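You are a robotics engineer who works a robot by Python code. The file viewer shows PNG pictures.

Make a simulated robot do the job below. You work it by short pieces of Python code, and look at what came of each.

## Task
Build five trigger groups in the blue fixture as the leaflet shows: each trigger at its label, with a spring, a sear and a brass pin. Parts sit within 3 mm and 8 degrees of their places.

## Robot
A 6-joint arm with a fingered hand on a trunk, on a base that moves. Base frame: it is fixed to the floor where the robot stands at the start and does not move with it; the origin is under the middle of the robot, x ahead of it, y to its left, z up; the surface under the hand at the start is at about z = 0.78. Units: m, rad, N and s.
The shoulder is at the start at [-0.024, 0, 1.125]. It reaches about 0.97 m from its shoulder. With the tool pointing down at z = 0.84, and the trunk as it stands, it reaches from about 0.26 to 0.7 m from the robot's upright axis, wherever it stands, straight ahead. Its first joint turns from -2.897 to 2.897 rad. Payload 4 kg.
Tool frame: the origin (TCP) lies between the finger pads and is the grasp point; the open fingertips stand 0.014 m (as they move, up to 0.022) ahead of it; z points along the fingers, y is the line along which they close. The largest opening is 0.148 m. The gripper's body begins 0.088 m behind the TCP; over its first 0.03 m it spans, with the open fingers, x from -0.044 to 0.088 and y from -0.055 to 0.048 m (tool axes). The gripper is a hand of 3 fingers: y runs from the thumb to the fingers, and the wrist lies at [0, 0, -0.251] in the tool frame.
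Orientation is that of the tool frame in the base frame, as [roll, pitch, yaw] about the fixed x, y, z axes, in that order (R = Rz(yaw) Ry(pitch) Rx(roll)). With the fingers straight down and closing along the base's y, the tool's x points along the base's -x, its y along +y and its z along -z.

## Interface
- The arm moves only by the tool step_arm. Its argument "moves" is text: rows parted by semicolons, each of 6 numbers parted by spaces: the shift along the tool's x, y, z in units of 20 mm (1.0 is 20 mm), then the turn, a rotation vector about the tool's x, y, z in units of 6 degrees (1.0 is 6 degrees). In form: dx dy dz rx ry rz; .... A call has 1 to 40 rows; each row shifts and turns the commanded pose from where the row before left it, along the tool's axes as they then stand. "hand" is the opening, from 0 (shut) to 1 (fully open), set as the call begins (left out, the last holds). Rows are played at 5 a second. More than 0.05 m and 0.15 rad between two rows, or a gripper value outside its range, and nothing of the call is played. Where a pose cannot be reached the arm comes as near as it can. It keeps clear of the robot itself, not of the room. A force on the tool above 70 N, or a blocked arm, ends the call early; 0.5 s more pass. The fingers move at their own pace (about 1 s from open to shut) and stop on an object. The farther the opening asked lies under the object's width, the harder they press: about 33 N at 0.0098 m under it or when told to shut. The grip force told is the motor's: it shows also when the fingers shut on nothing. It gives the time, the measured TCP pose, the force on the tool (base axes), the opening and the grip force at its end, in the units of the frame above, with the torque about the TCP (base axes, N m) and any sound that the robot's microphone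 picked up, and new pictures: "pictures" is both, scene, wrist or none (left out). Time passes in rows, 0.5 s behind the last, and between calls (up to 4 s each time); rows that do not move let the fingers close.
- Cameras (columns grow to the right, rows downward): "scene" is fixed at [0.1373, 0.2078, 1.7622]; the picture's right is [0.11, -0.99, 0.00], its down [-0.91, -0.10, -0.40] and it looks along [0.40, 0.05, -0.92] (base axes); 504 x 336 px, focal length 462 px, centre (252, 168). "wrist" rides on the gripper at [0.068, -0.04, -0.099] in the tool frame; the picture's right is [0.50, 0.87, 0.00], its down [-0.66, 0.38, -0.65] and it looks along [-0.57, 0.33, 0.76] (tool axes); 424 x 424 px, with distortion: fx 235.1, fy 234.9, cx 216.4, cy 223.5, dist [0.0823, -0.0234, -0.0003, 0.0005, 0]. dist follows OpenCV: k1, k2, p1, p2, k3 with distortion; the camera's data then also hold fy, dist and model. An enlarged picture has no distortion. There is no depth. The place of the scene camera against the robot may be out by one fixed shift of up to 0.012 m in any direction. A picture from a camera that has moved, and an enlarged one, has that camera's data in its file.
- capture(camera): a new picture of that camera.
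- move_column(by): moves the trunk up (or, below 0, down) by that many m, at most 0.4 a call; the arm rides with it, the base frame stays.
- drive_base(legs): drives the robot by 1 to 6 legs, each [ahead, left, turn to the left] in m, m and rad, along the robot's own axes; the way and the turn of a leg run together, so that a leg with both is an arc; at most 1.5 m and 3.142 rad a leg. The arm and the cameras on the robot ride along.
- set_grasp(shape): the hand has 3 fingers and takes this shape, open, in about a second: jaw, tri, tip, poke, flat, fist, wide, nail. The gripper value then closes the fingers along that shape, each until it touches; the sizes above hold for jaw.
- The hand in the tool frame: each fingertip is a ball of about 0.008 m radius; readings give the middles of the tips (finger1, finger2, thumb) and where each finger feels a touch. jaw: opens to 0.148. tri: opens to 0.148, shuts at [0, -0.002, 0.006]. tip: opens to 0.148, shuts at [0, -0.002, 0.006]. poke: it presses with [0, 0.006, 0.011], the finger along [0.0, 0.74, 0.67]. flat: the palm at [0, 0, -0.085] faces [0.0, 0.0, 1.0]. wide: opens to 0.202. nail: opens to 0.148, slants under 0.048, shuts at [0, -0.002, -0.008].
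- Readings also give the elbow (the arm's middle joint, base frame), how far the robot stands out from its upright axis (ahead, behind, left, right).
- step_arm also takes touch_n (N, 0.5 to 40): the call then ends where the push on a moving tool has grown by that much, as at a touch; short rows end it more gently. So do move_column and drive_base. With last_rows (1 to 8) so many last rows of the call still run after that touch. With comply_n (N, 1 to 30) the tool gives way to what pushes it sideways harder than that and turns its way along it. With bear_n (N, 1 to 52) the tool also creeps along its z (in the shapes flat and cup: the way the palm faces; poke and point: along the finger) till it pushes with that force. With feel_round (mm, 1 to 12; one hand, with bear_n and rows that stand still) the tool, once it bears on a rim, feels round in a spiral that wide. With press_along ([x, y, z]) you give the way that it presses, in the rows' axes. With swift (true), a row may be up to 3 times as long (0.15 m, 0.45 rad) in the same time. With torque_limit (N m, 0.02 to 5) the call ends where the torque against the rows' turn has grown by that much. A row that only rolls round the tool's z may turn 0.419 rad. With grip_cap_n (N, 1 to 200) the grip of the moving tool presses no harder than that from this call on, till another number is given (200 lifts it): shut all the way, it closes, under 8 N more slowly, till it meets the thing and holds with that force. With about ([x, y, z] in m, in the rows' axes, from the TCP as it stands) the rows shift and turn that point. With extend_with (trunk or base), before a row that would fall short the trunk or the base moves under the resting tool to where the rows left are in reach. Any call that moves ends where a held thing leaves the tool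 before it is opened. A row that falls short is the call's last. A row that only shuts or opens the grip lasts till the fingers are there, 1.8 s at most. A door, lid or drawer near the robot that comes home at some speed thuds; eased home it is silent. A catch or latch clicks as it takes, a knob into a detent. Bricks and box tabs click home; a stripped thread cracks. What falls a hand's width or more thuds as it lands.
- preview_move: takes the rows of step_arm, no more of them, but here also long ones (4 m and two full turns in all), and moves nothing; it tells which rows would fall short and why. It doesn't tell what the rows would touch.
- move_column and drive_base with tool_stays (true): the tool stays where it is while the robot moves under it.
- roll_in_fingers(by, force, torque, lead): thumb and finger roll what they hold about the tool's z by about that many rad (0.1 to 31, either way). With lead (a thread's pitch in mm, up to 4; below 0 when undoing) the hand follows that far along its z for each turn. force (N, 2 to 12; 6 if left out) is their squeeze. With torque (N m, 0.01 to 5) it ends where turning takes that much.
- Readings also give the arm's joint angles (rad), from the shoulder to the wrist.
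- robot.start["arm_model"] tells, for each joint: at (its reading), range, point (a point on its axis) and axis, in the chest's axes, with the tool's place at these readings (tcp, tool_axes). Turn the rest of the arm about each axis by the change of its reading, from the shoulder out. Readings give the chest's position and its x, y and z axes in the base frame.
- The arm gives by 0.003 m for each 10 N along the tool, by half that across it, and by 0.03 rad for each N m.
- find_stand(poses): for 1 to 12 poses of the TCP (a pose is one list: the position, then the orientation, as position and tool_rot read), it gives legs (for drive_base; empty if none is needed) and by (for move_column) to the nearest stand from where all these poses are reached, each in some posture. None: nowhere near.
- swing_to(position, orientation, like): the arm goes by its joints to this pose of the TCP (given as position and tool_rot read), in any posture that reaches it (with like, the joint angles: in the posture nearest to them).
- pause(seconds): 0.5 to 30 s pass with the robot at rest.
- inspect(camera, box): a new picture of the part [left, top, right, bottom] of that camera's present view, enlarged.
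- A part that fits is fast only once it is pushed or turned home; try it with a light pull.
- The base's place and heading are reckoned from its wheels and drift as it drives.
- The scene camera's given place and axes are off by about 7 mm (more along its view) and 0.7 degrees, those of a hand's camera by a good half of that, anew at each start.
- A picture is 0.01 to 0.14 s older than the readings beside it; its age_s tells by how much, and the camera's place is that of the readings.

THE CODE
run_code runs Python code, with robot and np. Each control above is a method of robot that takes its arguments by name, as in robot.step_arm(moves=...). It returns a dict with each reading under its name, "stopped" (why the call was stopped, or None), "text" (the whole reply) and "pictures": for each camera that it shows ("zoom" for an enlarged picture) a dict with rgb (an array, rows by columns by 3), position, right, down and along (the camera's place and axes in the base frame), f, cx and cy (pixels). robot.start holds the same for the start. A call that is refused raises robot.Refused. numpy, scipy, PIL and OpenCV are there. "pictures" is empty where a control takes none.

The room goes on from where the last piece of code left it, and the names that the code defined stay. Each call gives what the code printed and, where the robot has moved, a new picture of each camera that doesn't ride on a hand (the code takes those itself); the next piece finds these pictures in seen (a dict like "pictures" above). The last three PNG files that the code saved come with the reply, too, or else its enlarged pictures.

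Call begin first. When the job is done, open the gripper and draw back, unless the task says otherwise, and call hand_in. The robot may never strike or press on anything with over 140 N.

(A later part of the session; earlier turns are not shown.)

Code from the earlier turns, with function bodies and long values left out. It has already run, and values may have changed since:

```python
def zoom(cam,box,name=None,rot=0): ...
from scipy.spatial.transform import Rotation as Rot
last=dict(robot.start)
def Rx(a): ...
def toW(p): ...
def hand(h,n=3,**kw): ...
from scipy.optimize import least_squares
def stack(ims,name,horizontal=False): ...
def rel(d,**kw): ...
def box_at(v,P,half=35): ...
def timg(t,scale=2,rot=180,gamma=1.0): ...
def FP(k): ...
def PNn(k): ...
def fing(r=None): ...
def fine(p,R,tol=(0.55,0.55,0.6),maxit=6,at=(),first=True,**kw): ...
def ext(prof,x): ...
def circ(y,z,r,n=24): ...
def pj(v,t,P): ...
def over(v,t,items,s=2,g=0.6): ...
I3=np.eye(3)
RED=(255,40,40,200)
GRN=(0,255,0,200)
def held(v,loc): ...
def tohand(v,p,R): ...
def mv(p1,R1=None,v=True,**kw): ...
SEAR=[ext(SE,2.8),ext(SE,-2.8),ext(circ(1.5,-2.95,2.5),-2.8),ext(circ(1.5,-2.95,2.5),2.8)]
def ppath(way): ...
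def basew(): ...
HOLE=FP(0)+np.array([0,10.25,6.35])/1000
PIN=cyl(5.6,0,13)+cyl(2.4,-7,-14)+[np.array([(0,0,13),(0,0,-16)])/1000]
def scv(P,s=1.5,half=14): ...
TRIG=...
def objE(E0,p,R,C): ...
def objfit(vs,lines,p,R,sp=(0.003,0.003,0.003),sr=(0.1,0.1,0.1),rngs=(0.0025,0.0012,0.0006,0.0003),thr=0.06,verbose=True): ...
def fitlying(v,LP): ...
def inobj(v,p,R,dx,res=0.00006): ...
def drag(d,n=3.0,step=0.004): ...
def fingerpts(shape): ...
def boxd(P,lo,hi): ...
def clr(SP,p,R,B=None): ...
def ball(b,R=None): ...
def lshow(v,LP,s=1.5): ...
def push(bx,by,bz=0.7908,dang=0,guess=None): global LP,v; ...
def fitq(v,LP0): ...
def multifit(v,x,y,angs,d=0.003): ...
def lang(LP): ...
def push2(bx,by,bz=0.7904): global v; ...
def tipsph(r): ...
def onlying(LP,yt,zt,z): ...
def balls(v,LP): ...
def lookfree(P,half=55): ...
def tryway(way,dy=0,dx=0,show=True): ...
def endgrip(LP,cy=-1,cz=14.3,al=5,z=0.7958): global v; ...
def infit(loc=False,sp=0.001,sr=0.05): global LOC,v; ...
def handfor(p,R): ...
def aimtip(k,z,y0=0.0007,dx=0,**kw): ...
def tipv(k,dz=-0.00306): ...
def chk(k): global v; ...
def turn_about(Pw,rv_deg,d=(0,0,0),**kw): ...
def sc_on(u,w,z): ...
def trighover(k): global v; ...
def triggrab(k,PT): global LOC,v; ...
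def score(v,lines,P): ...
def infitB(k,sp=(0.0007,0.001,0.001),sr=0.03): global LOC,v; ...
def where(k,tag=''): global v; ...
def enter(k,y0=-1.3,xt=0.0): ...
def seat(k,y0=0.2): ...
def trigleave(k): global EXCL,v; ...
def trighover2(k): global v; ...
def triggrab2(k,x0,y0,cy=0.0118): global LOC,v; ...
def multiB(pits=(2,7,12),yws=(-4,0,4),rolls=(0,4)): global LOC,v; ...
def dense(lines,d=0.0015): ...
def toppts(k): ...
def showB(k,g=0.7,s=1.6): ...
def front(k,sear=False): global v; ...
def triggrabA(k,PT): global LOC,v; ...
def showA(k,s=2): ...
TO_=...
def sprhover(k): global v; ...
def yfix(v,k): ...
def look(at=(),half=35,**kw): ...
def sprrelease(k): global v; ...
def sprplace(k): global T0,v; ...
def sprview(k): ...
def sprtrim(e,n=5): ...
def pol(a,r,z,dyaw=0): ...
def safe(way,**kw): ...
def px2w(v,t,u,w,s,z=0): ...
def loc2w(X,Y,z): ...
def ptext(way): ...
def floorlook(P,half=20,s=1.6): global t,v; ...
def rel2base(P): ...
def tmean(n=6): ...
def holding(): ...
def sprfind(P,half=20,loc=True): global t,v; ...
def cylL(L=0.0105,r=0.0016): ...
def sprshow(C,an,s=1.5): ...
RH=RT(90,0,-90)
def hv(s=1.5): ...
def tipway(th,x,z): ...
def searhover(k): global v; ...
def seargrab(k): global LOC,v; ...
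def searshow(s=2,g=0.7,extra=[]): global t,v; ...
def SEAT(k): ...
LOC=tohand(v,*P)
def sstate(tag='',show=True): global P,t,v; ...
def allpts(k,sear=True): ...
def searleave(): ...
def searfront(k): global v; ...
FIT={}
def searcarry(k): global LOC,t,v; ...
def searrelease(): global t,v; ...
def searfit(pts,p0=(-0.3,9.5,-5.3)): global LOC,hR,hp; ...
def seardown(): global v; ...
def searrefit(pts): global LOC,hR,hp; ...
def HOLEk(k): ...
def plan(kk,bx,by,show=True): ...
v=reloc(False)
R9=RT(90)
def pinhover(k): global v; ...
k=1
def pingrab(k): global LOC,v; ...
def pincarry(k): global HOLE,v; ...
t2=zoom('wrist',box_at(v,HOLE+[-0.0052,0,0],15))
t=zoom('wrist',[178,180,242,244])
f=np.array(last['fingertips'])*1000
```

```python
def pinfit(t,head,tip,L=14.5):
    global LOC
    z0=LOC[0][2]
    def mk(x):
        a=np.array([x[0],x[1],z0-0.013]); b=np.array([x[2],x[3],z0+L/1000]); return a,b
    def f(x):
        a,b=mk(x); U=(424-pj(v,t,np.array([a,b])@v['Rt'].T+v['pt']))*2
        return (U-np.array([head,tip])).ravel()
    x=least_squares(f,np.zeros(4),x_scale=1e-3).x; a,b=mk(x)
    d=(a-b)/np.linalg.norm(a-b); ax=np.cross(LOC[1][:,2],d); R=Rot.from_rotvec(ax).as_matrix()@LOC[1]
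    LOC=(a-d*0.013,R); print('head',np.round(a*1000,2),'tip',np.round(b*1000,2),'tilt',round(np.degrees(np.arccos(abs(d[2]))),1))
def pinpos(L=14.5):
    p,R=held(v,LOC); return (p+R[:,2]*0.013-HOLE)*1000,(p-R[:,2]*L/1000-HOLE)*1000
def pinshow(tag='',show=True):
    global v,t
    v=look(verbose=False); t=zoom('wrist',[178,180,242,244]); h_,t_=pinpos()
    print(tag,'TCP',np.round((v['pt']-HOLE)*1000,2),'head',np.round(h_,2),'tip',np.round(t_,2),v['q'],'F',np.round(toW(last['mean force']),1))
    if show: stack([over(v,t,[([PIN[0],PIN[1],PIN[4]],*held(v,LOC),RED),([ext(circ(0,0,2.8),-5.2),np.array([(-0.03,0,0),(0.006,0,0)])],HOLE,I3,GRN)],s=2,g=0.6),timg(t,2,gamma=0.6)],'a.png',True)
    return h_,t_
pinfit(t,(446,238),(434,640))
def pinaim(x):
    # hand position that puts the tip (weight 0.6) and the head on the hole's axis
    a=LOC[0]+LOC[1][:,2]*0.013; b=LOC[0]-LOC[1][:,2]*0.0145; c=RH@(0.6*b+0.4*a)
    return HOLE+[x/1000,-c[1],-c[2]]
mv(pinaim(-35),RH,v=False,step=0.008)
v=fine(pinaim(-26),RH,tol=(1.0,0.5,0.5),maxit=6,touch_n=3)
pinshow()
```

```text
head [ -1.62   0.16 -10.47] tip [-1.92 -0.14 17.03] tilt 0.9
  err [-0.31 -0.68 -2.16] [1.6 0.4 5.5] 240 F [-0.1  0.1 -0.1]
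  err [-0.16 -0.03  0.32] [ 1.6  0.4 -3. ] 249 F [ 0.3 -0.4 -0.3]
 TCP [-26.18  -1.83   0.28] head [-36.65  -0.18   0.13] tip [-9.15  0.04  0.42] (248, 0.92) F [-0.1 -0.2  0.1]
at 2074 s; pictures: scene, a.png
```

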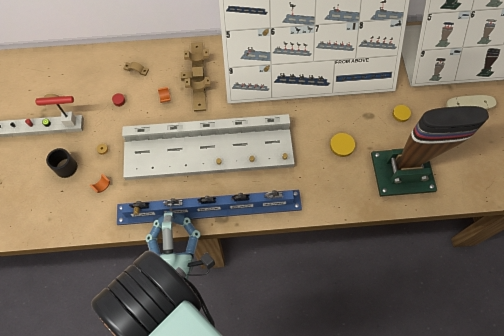

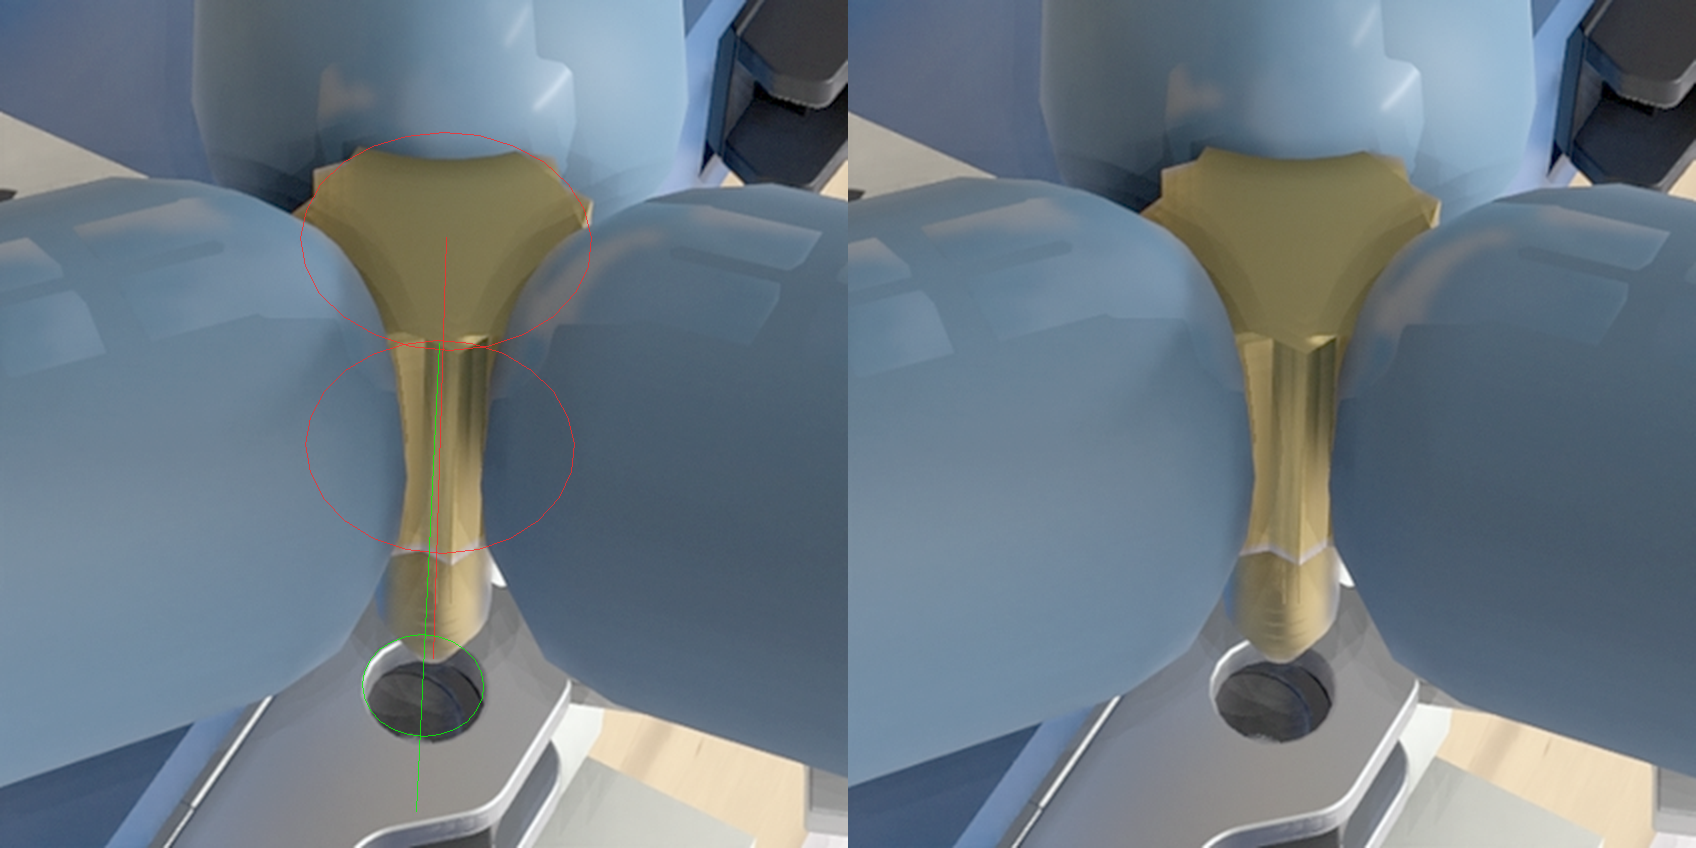

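```python
r=rel([9,0,-0.2],step=0.001,touch_n=4,v=False); print(r['stopped']); fing()
pinshow()
```

```text
None
  w 0.0087 gf 11.8 r [10.2 11.5 12.1] z [-8.9 -9.  -9.1] touch [[0.0049, 0.0021, -0.007], [-0.0052, 0.0039, -0.0074], [-0.0013, -0.0065, -0.0077]] F [-0.3 -0.1 -1.2] T [0.04 0.03 0.02] 
 TCP [-17.45  -2.38   0.93] head [-27.91  -0.72   0.78] tip [-0.42 -0.52  1.06] (244, 0.89) F [-0.3 -0.  -0.7]
at 2077 s; pictures: scene, a.png
```

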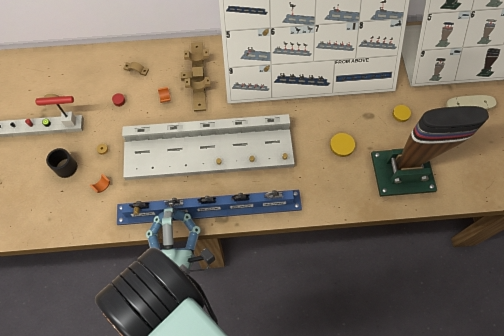

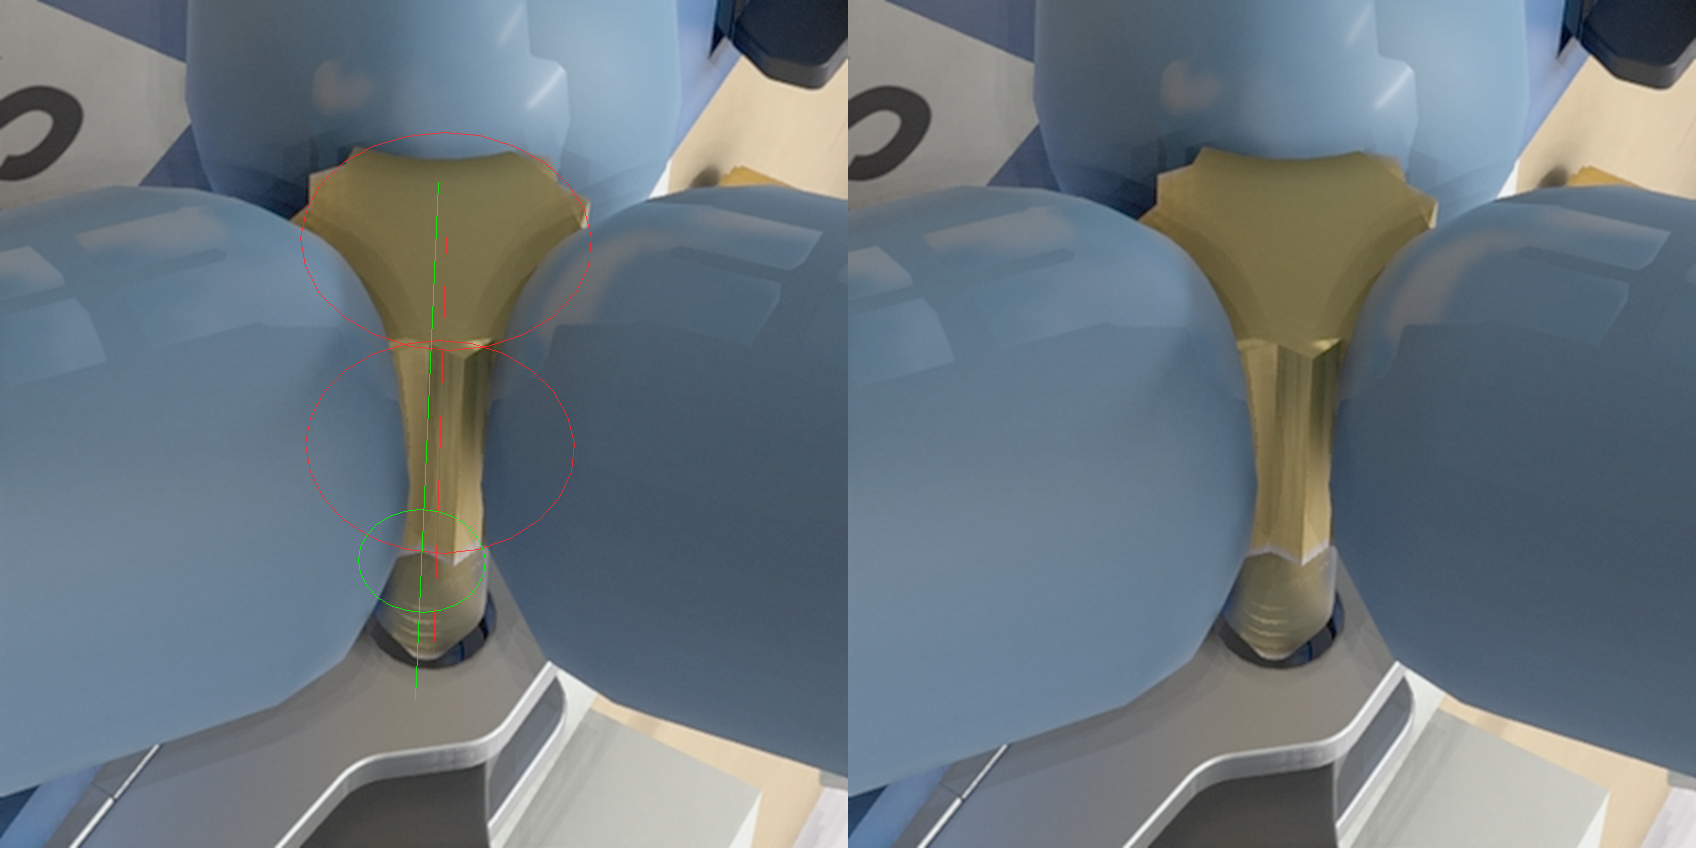

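```python
t=zoom('wrist',[140,110,290,260])
a=over(v,t,[([TRIG[0],TRIG[4]],FP(k)+TO_[k],I3,GRN)],s=2,g=0.6)
stack([a,timg(t,2,gamma=0.6)],'a.png',True)
S=robot.capture(camera='scene')['pictures']['scene']
scv(FP(k)+[0,0,0.01],s=2.5,half=14).save('b.png')
```

```text
at 2077 s; pictures: a.png, b.png
```

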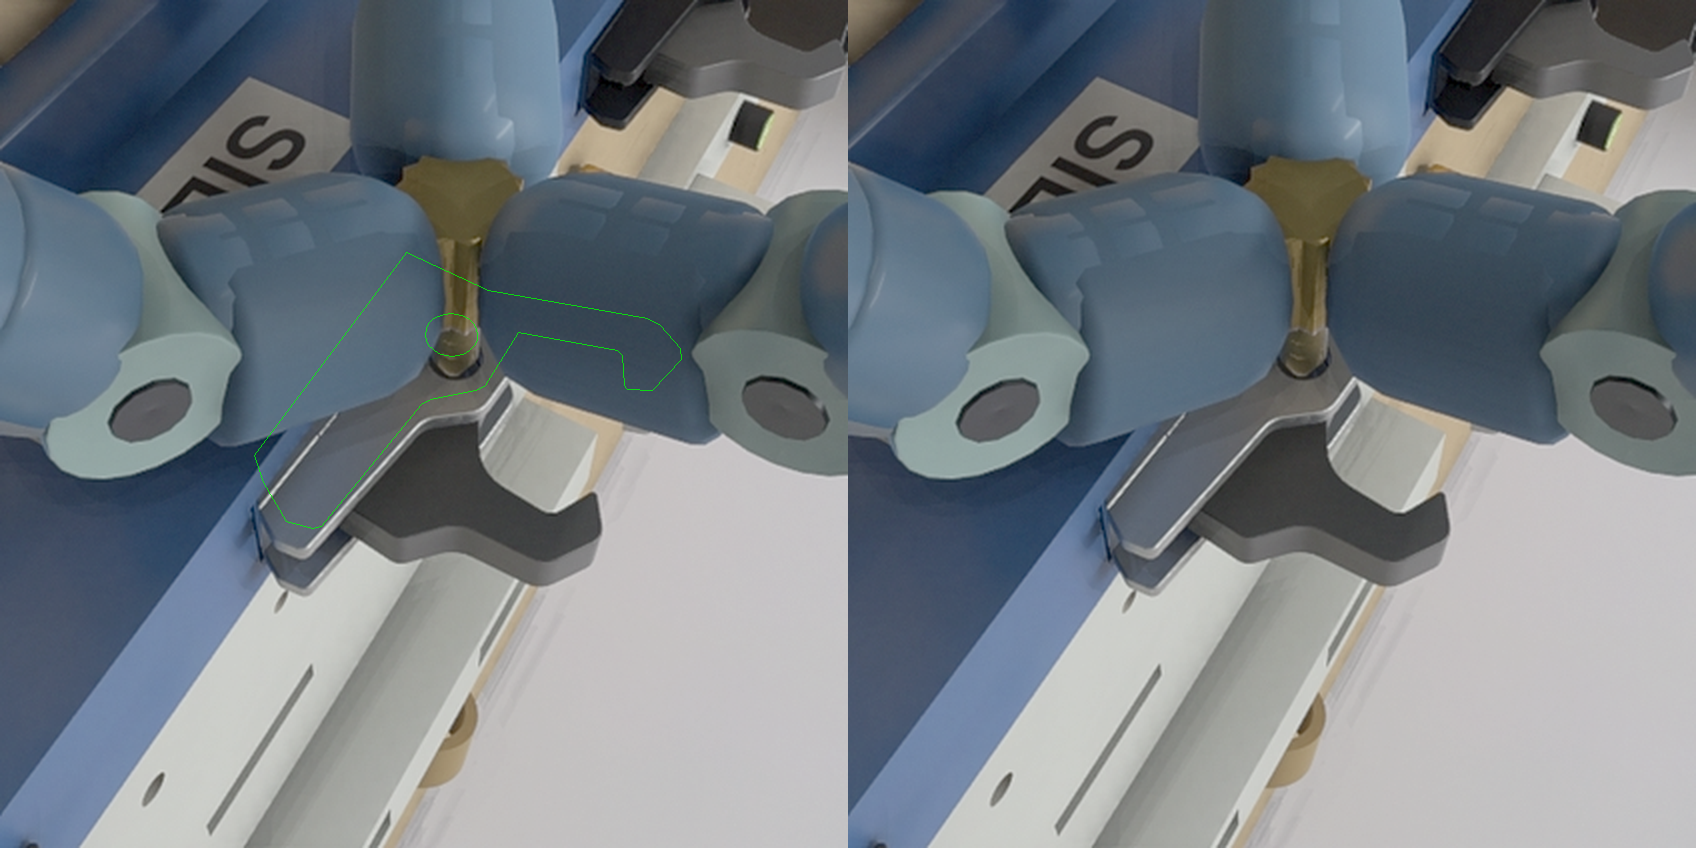

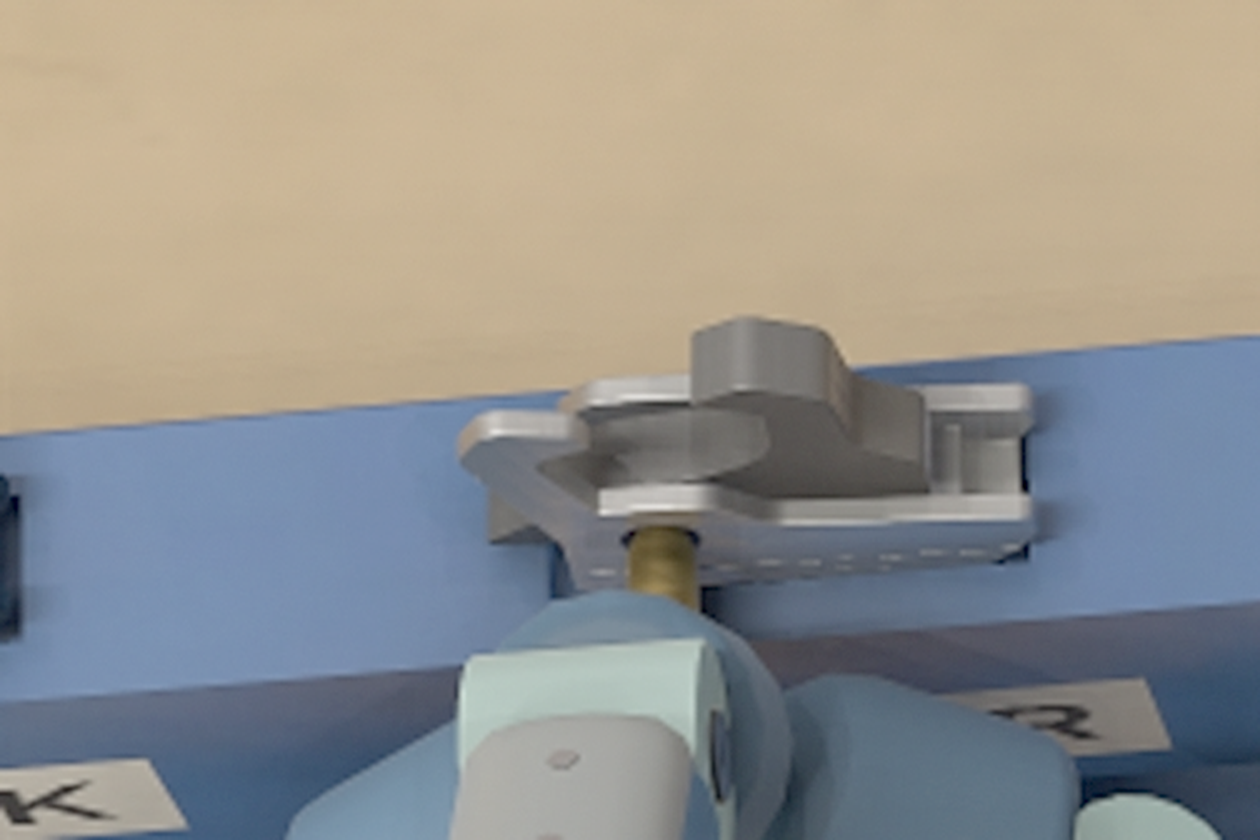

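```python
r=rel([-4,0,-0.5],step=0.0005,v=False); fing()
pinshow(show=False)
t=zoom('wrist',[140,110,290,260]); a=over(v,t,[([TRIG[0],TRIG[4]],FP(k)+TO_[k],I3,GRN)],s=2,g=0.6)
r=rel([-6,0,0],step=0.0007,v=False); fing()
pinshow(show=False)
t=zoom('wrist',[140,110,290,260]); b_=over(v,t,[([TRIG[0],TRIG[4]],FP(k)+TO_[k],I3,GRN)],s=2,g=0.6)
stack([a,b_],'a.png',True)
scv(FP(k)+[0,0,0.01],s=2,half=14).save('b.png')
```

```text
w 0.0087 gf 11.9 r [10.2 11.5 12.1] z [-8.9 -9.  -9.1] touch [[0.0056, 0.0018, -0.0085], [-0.0055, 0.0028, -0.0067], [-0.001, -0.0063, -0.0081]] F [0.4 0.7 0. ] T [-0.03  0.02 -0.03] 
 TCP [-21.24  -1.78  -0.06] head [-31.71  -0.11  -0.21] tip [-4.21  0.07  0.07] (252, 0.88) F [ 0.  -0.4 -0.6]
  w 0.0087 gf 11.8 r [10.2 11.5 12.1] z [-8.9 -9.  -9.1] touch [[0.0055, 0.0024, -0.0079], [-0.0054, 0.0022, -0.0064], [-0.0011, -0.0053, -0.0083]] F [-0.1  0.8 -0.4] T [-0.01 -0.03  0.  ] 
 TCP [-27.36  -1.9   -1.11] head [-37.83  -0.24  -1.26] tip [-10.33  -0.03  -0.97] (247, 0.89) F [-0.2 -0.  -0.6]
at 2082 s; pictures: scene, a.png, b.png
```

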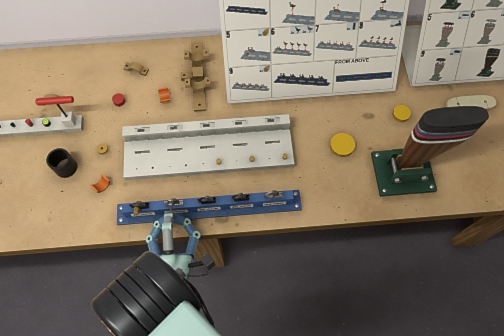

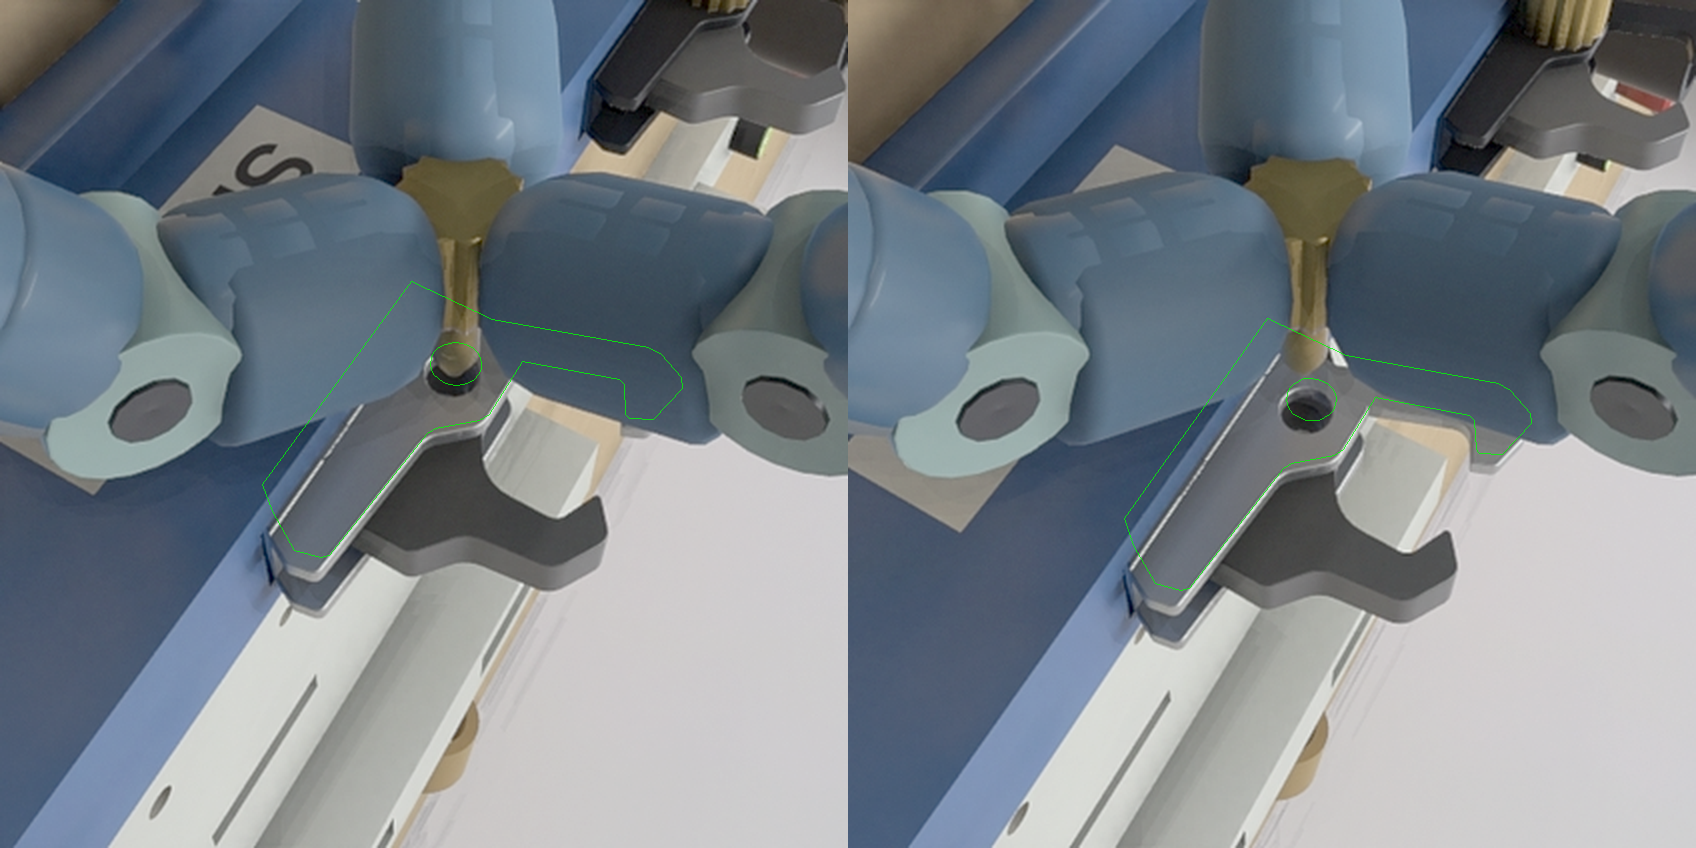

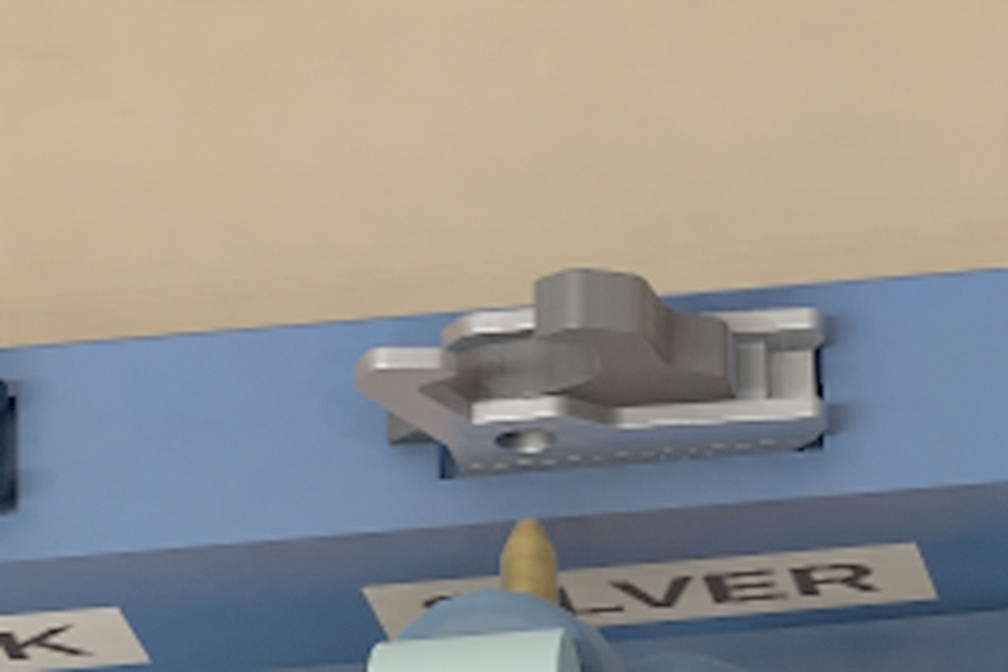

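```python
def holelook(k,x=-52):
    global v,t,HOLE
    mv(HOLEk(k)+[x/1000,-0.0015,-0.0005],RH,v=False,step=0.006)
    v=look(at=[FP(k)+[-0.005,0.002,0.012]],half=40,verbose=False); t=v['tiles'][-1]
    Pt=objfit(v,[TRIG[0][1:-1],TRIG[4]],FP(k)+TO_[k],I3,sp=(0.0003,0.002,0.0003),sr=(0.03,0.01,0.02),verbose=False)
    Ps=objfit(v,[SEAR[1][3:13]],Pt[0]+[0,0.0072,0.009],Rx(-0.04),sp=(0.0002,0.002,0.002),sr=(0.05,0.005,0.01),verbose=False)
    print(k,v['q'],'trig',np.round((Pt[0]-FP(k))*1000,2),np.round(np.degrees(Rot.from_matrix(Pt[1]).as_rotvec()),1),'sear rel trig',np.round((Ps[0]-Pt[0])*1000,2),np.round(np.degrees(Rot.from_matrix(Ps[1]).as_rotvec()),1))
    hs=Ps[0]+Ps[1]@[0,0.0015,-0.003]; ht=Pt[0]+Pt[1]@[0,0.0094,0.00635]; print('sear hole - trig hole',np.round((hs-ht)*1000,2))
    FIT[k]=(Pt,Ps); t2=zoom('wrist',box_at(v,ht+[-0.0052,0,0],15))
    stack([over(v,t,[([TRIG[0],TRIG[4]],*Pt,GRN),([SEAR[1]],*Ps,RED)],s=2,g=0.6),over(v,t2,[([TRIG[4]],*Pt,GRN),([SEAR[2]],*Ps,RED)],s=2,g=0.45)],'a.png',True)
    return Pt,Ps
Pt,Ps=holelook(k)
```

```text
1 (255, 0.92) trig [-0.07 -1.13 -0.07] [-0.  -0.2  0. ] sear rel trig [0.01 5.25 9.94] [-2.2 -0.   0. ]
sear hole - trig hole [ 0.03 -2.78  0.54]
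at 2084 s; pictures: scene, a.png
```

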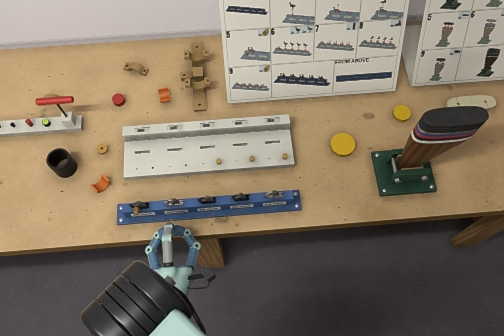

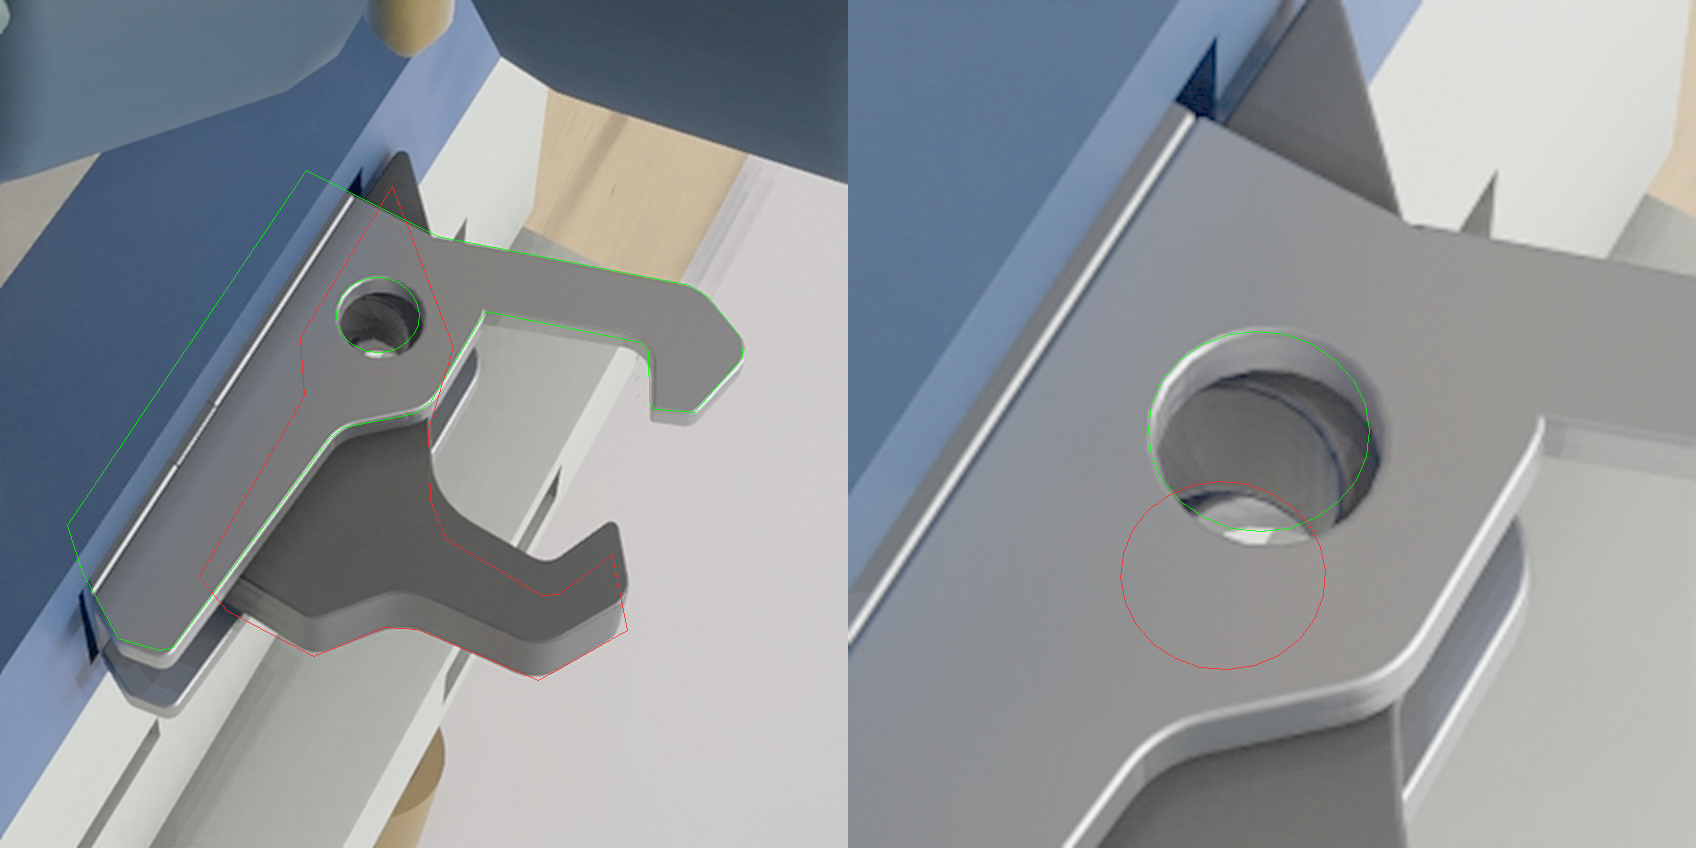

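```python
TO_[k]=np.r_[(Pt[0]-FP(k))[:2],0]; HOLE=HOLEk(k)
AIM=np.array([0,-0.3,-0.7])/1000
def pinshow(tag='',show=True):
    global v,t
    v=look(verbose=False); t=zoom('wrist',[170,180,260,270]); h_,t_=pinpos()
    print(tag,'TCP',np.round((v['pt']-HOLE)*1000,2),'head',np.round(h_,2),'tip',np.round(t_,2),v['q'],'F',np.round(toW(last['mean force']),1))
    im=over(v,t,[([PIN[1],PIN[4]],*held(v,LOC),RED),([ext(circ(0,0,2.85),-5.2),np.array([(-0.03,0,0),(0.006,0,0)])],HOLE,I3,GRN),([TRIG[0]],FP(k)+TO_[k],I3,GRN)],s=2,g=0.6)
    if show: stack([im,timg(t,2,gamma=0.6)],'a.png',True)
    return im
mv(pinaim(-35)+AIM,RH,v=False,step=0.008)
v=fine(pinaim(-24.5)+AIM,RH,tol=(0.8,0.45,0.45),maxit=7,touch_n=3)
pinshow();
```

```text
err [ 1.1  -0.57  0.61] [ 1.4  0.4 -3.6] 246 F [-0.1  0.1 -0.3]
  err [-2.54  0.42 -0.17] [ 1.3 -4.8 -3.7] 215 F [-0.2 -0.1  0.1]
  err [1.68 0.38 0.6 ] [ 1.3  0.5 -3.9] 246 F [ 0.5 -0.  -0.2]
  err [ 0.52  0.25 -0.39] [ 1.4  0.5 -3.5] 253 F [-0.  -0.2 -0.4]
 TCP [-23.96  -1.87  -1.12] head [-34.43  -0.21  -1.27] tip [-6.93 -0.01 -0.99] (249, 0.94) F [ 0.3 -0.2 -0. ]
at 2091 s; pictures: scene, a.png
```

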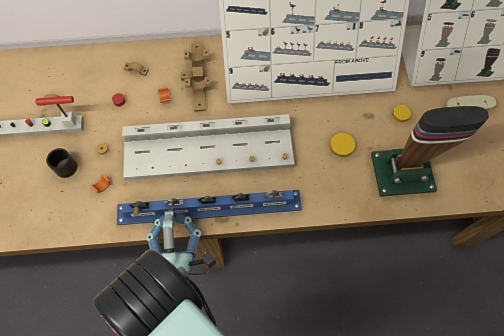

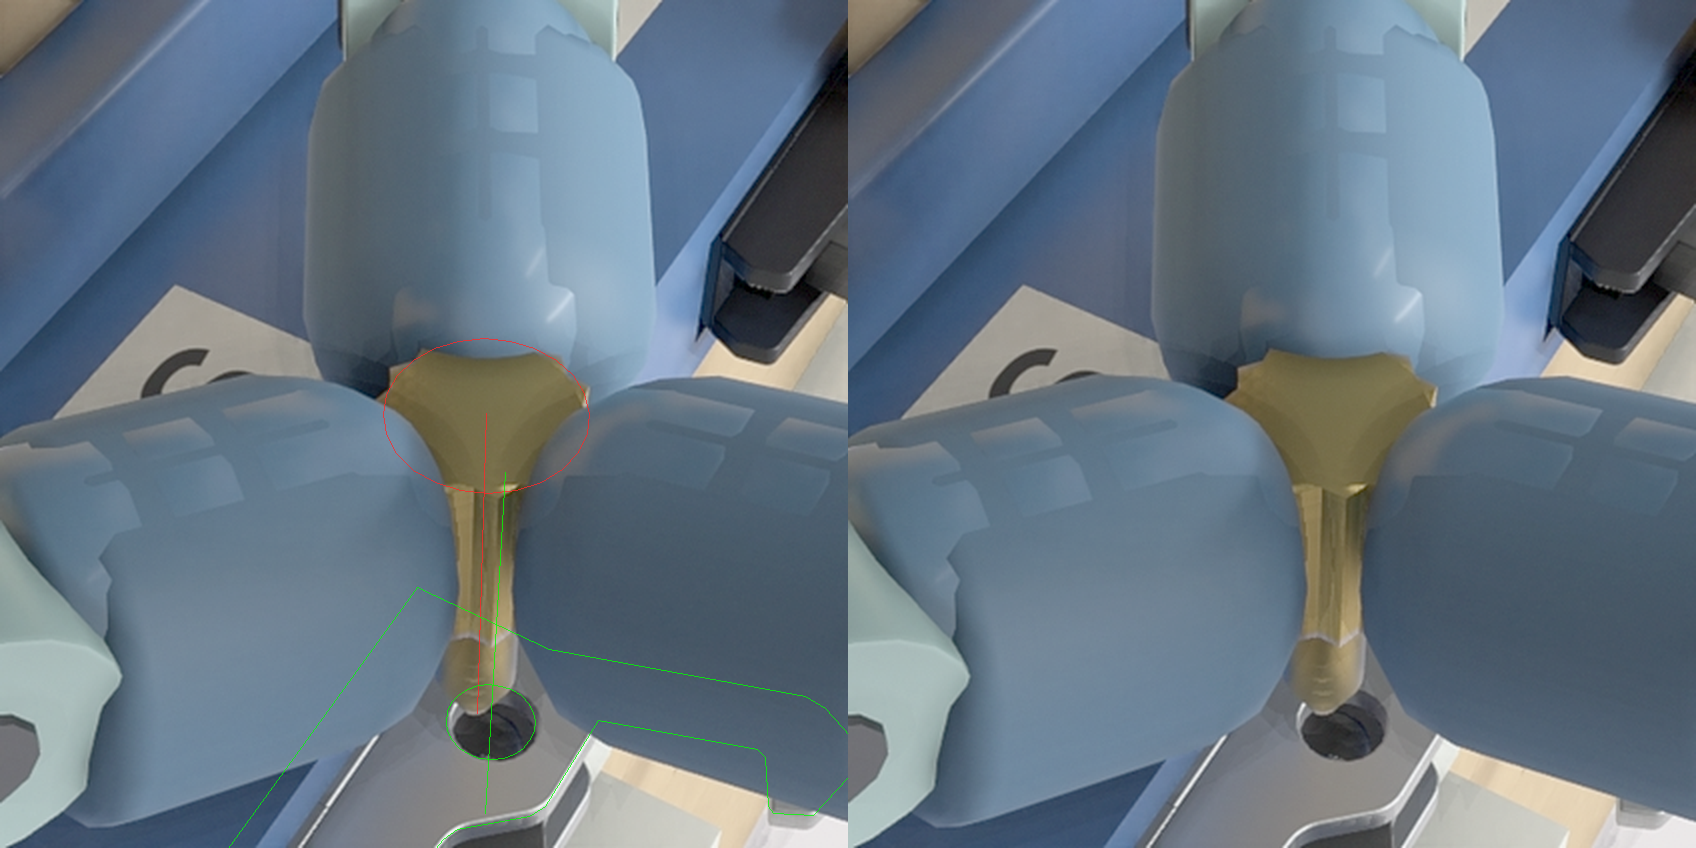

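```python
def feed(dx,tn=4,gain=0.6):
    h_,t_=pinpos(); c=0.6*t_+0.4*h_; e=AIM*1000-c
    d=[dx]+[float(x*gain) if abs(x)>0.45 else float(x*0.3) for x in e[1:]]
    r=rel(d,step=0.001,touch_n=tn,v=False)
    if r['stopped']: print('STOP'); fing()
    return pinshow(show=False)
a=feed(3); b_=feed(2); stack([a,b_],'a.png',True)
```

```text
TCP [-21.8   -2.18  -1.74] head [-32.27  -0.52  -1.88] tip [-4.77 -0.31 -1.6 ] (249, 0.95) F [-0.3 -0.3  0.1]
 TCP [-19.57  -1.17  -1.72] head [-30.05   0.39  -1.87] tip [-2.56  0.85 -1.59] (242, 0.95) F [-2.1 -0.5  0.3]
at 2094 s; pictures: scene, a.png
```

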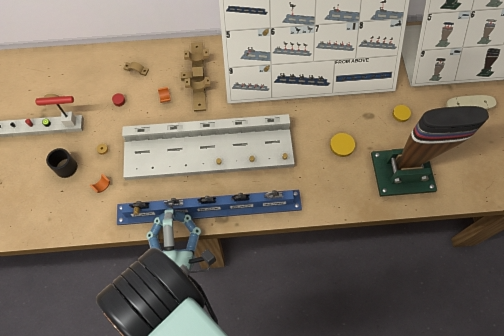

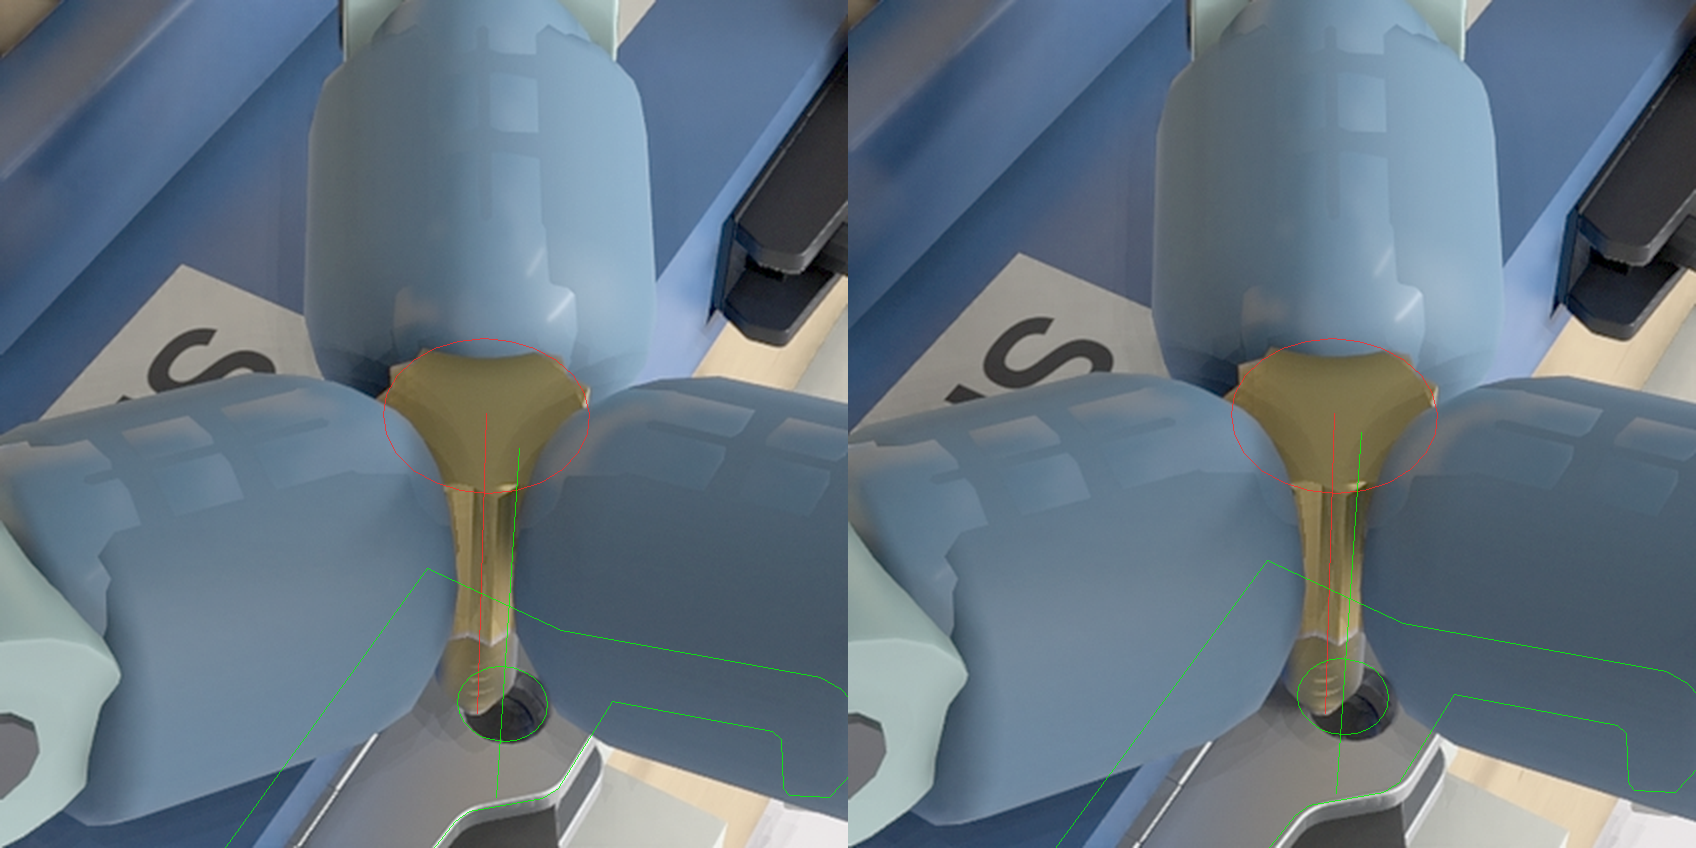

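```python
r=rel([0,-0.9,0.7],step=0.0005,v=False); a=pinshow(show=False); fing()
stack([a,timg(t,2,gamma=0.6)],'a.png',True)
```

```text
TCP [-19.65  -2.13  -0.75] head [-30.14  -0.56  -0.9 ] tip [-2.64 -0.12 -0.62] (256, 0.91) F [-0.   0.3  0. ]
  w 0.0082 gf 11.5 r [10.2 11.5 12.1] z [-8.9 -9.  -9.1] touch [[0.0048, 0.0021, -0.0018], [-0.0052, 0.0028, -0.0015], [-0.0004, -0.0061, -0.0024]] F [-0.   0.3  0. ] T [ 0.02 -0.01 -0.01]
at 2095 s; pictures: scene, a.png
```

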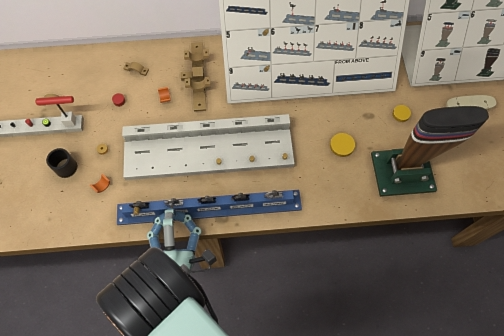

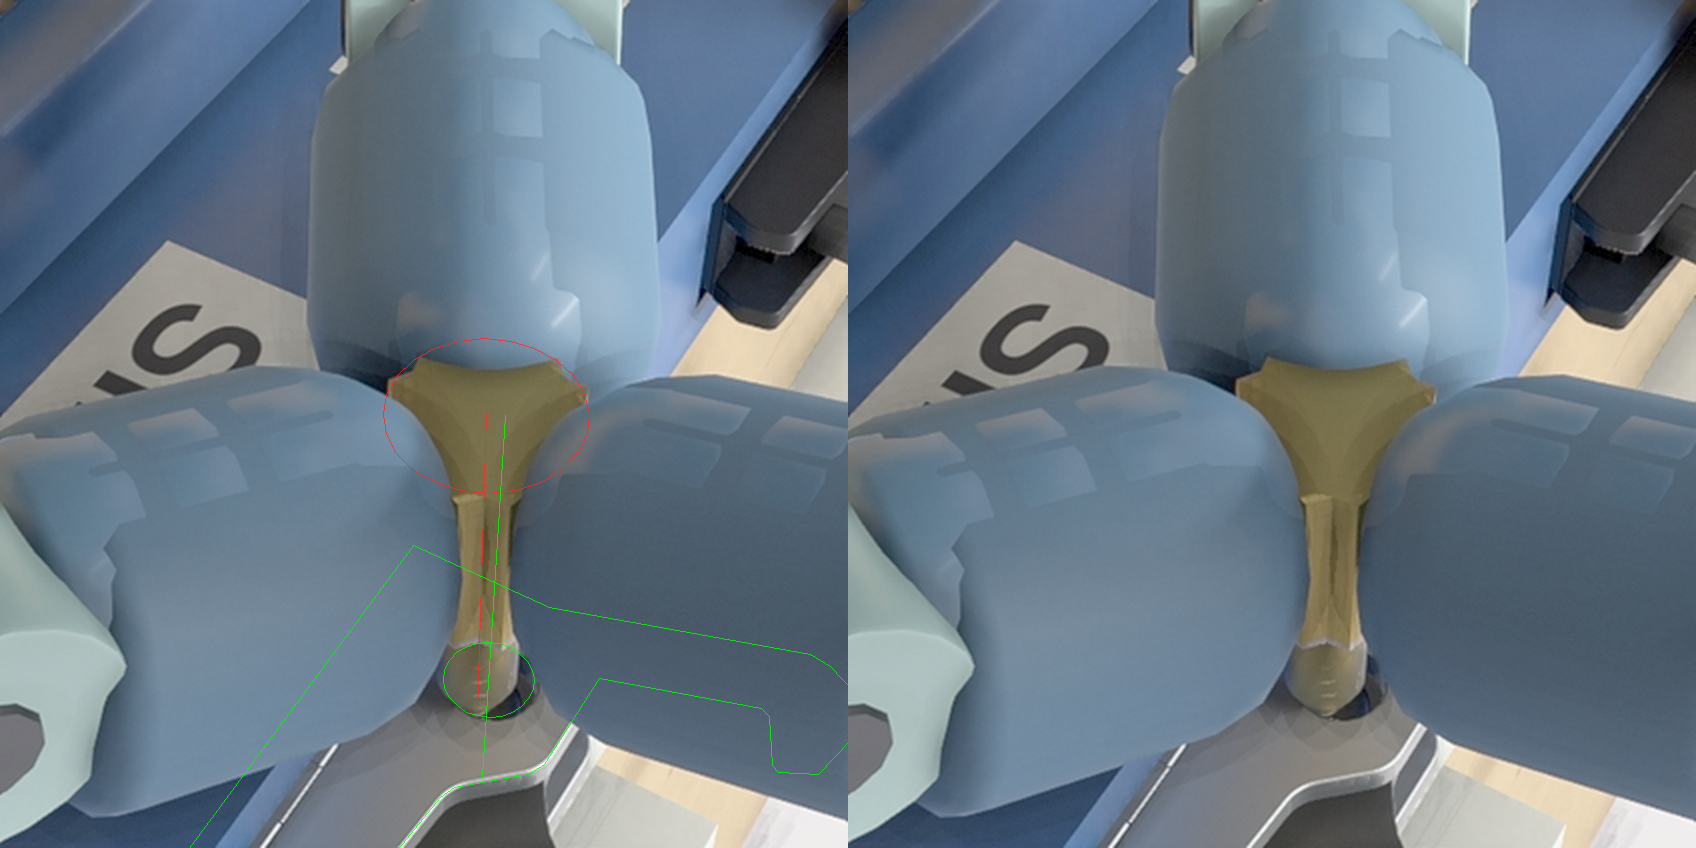

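```python
a=feed(2); fing(); b_=feed(2); fing(); stack([a,b_],'a.png',True)
```

```text
TCP [-17.93  -2.09  -0.58] head [-28.42  -0.54  -0.73] tip [-0.92 -0.05 -0.44] (255, 0.91) F [-2.5  1.2  0.6]
  w 0.0082 gf 12.2 r [10.2 11.5 12.1] z [-8.9 -9.  -9.1] touch [[0.0056, 0.0027, -0.0024], [-0.0058, 0.0025, -0.0017], [-0.0001, -0.006, -0.0015]] F [-2.5  1.2  0.6] T [0.   0.02 0.02] 
 TCP [-16.61  -2.01  -0.53] head [-27.09  -0.46  -0.68] tip [ 0.4   0.03 -0.4 ] (256, 0.89) F [-1.4  2.   0.3]
  w 0.0079 gf 11.9 r [10.2 11.5 12.1] z [-8.9 -9.  -9.1] touch [[0.0043, 0.0021, -0.0032], [-0.0051, 0.0015, -0.0022], [0.0, -0.0073, -0.0019]] F [-1.4  2.   0.3] T [0.02 0.03 0.02]
at 2098 s; pictures: scene, a.png
```

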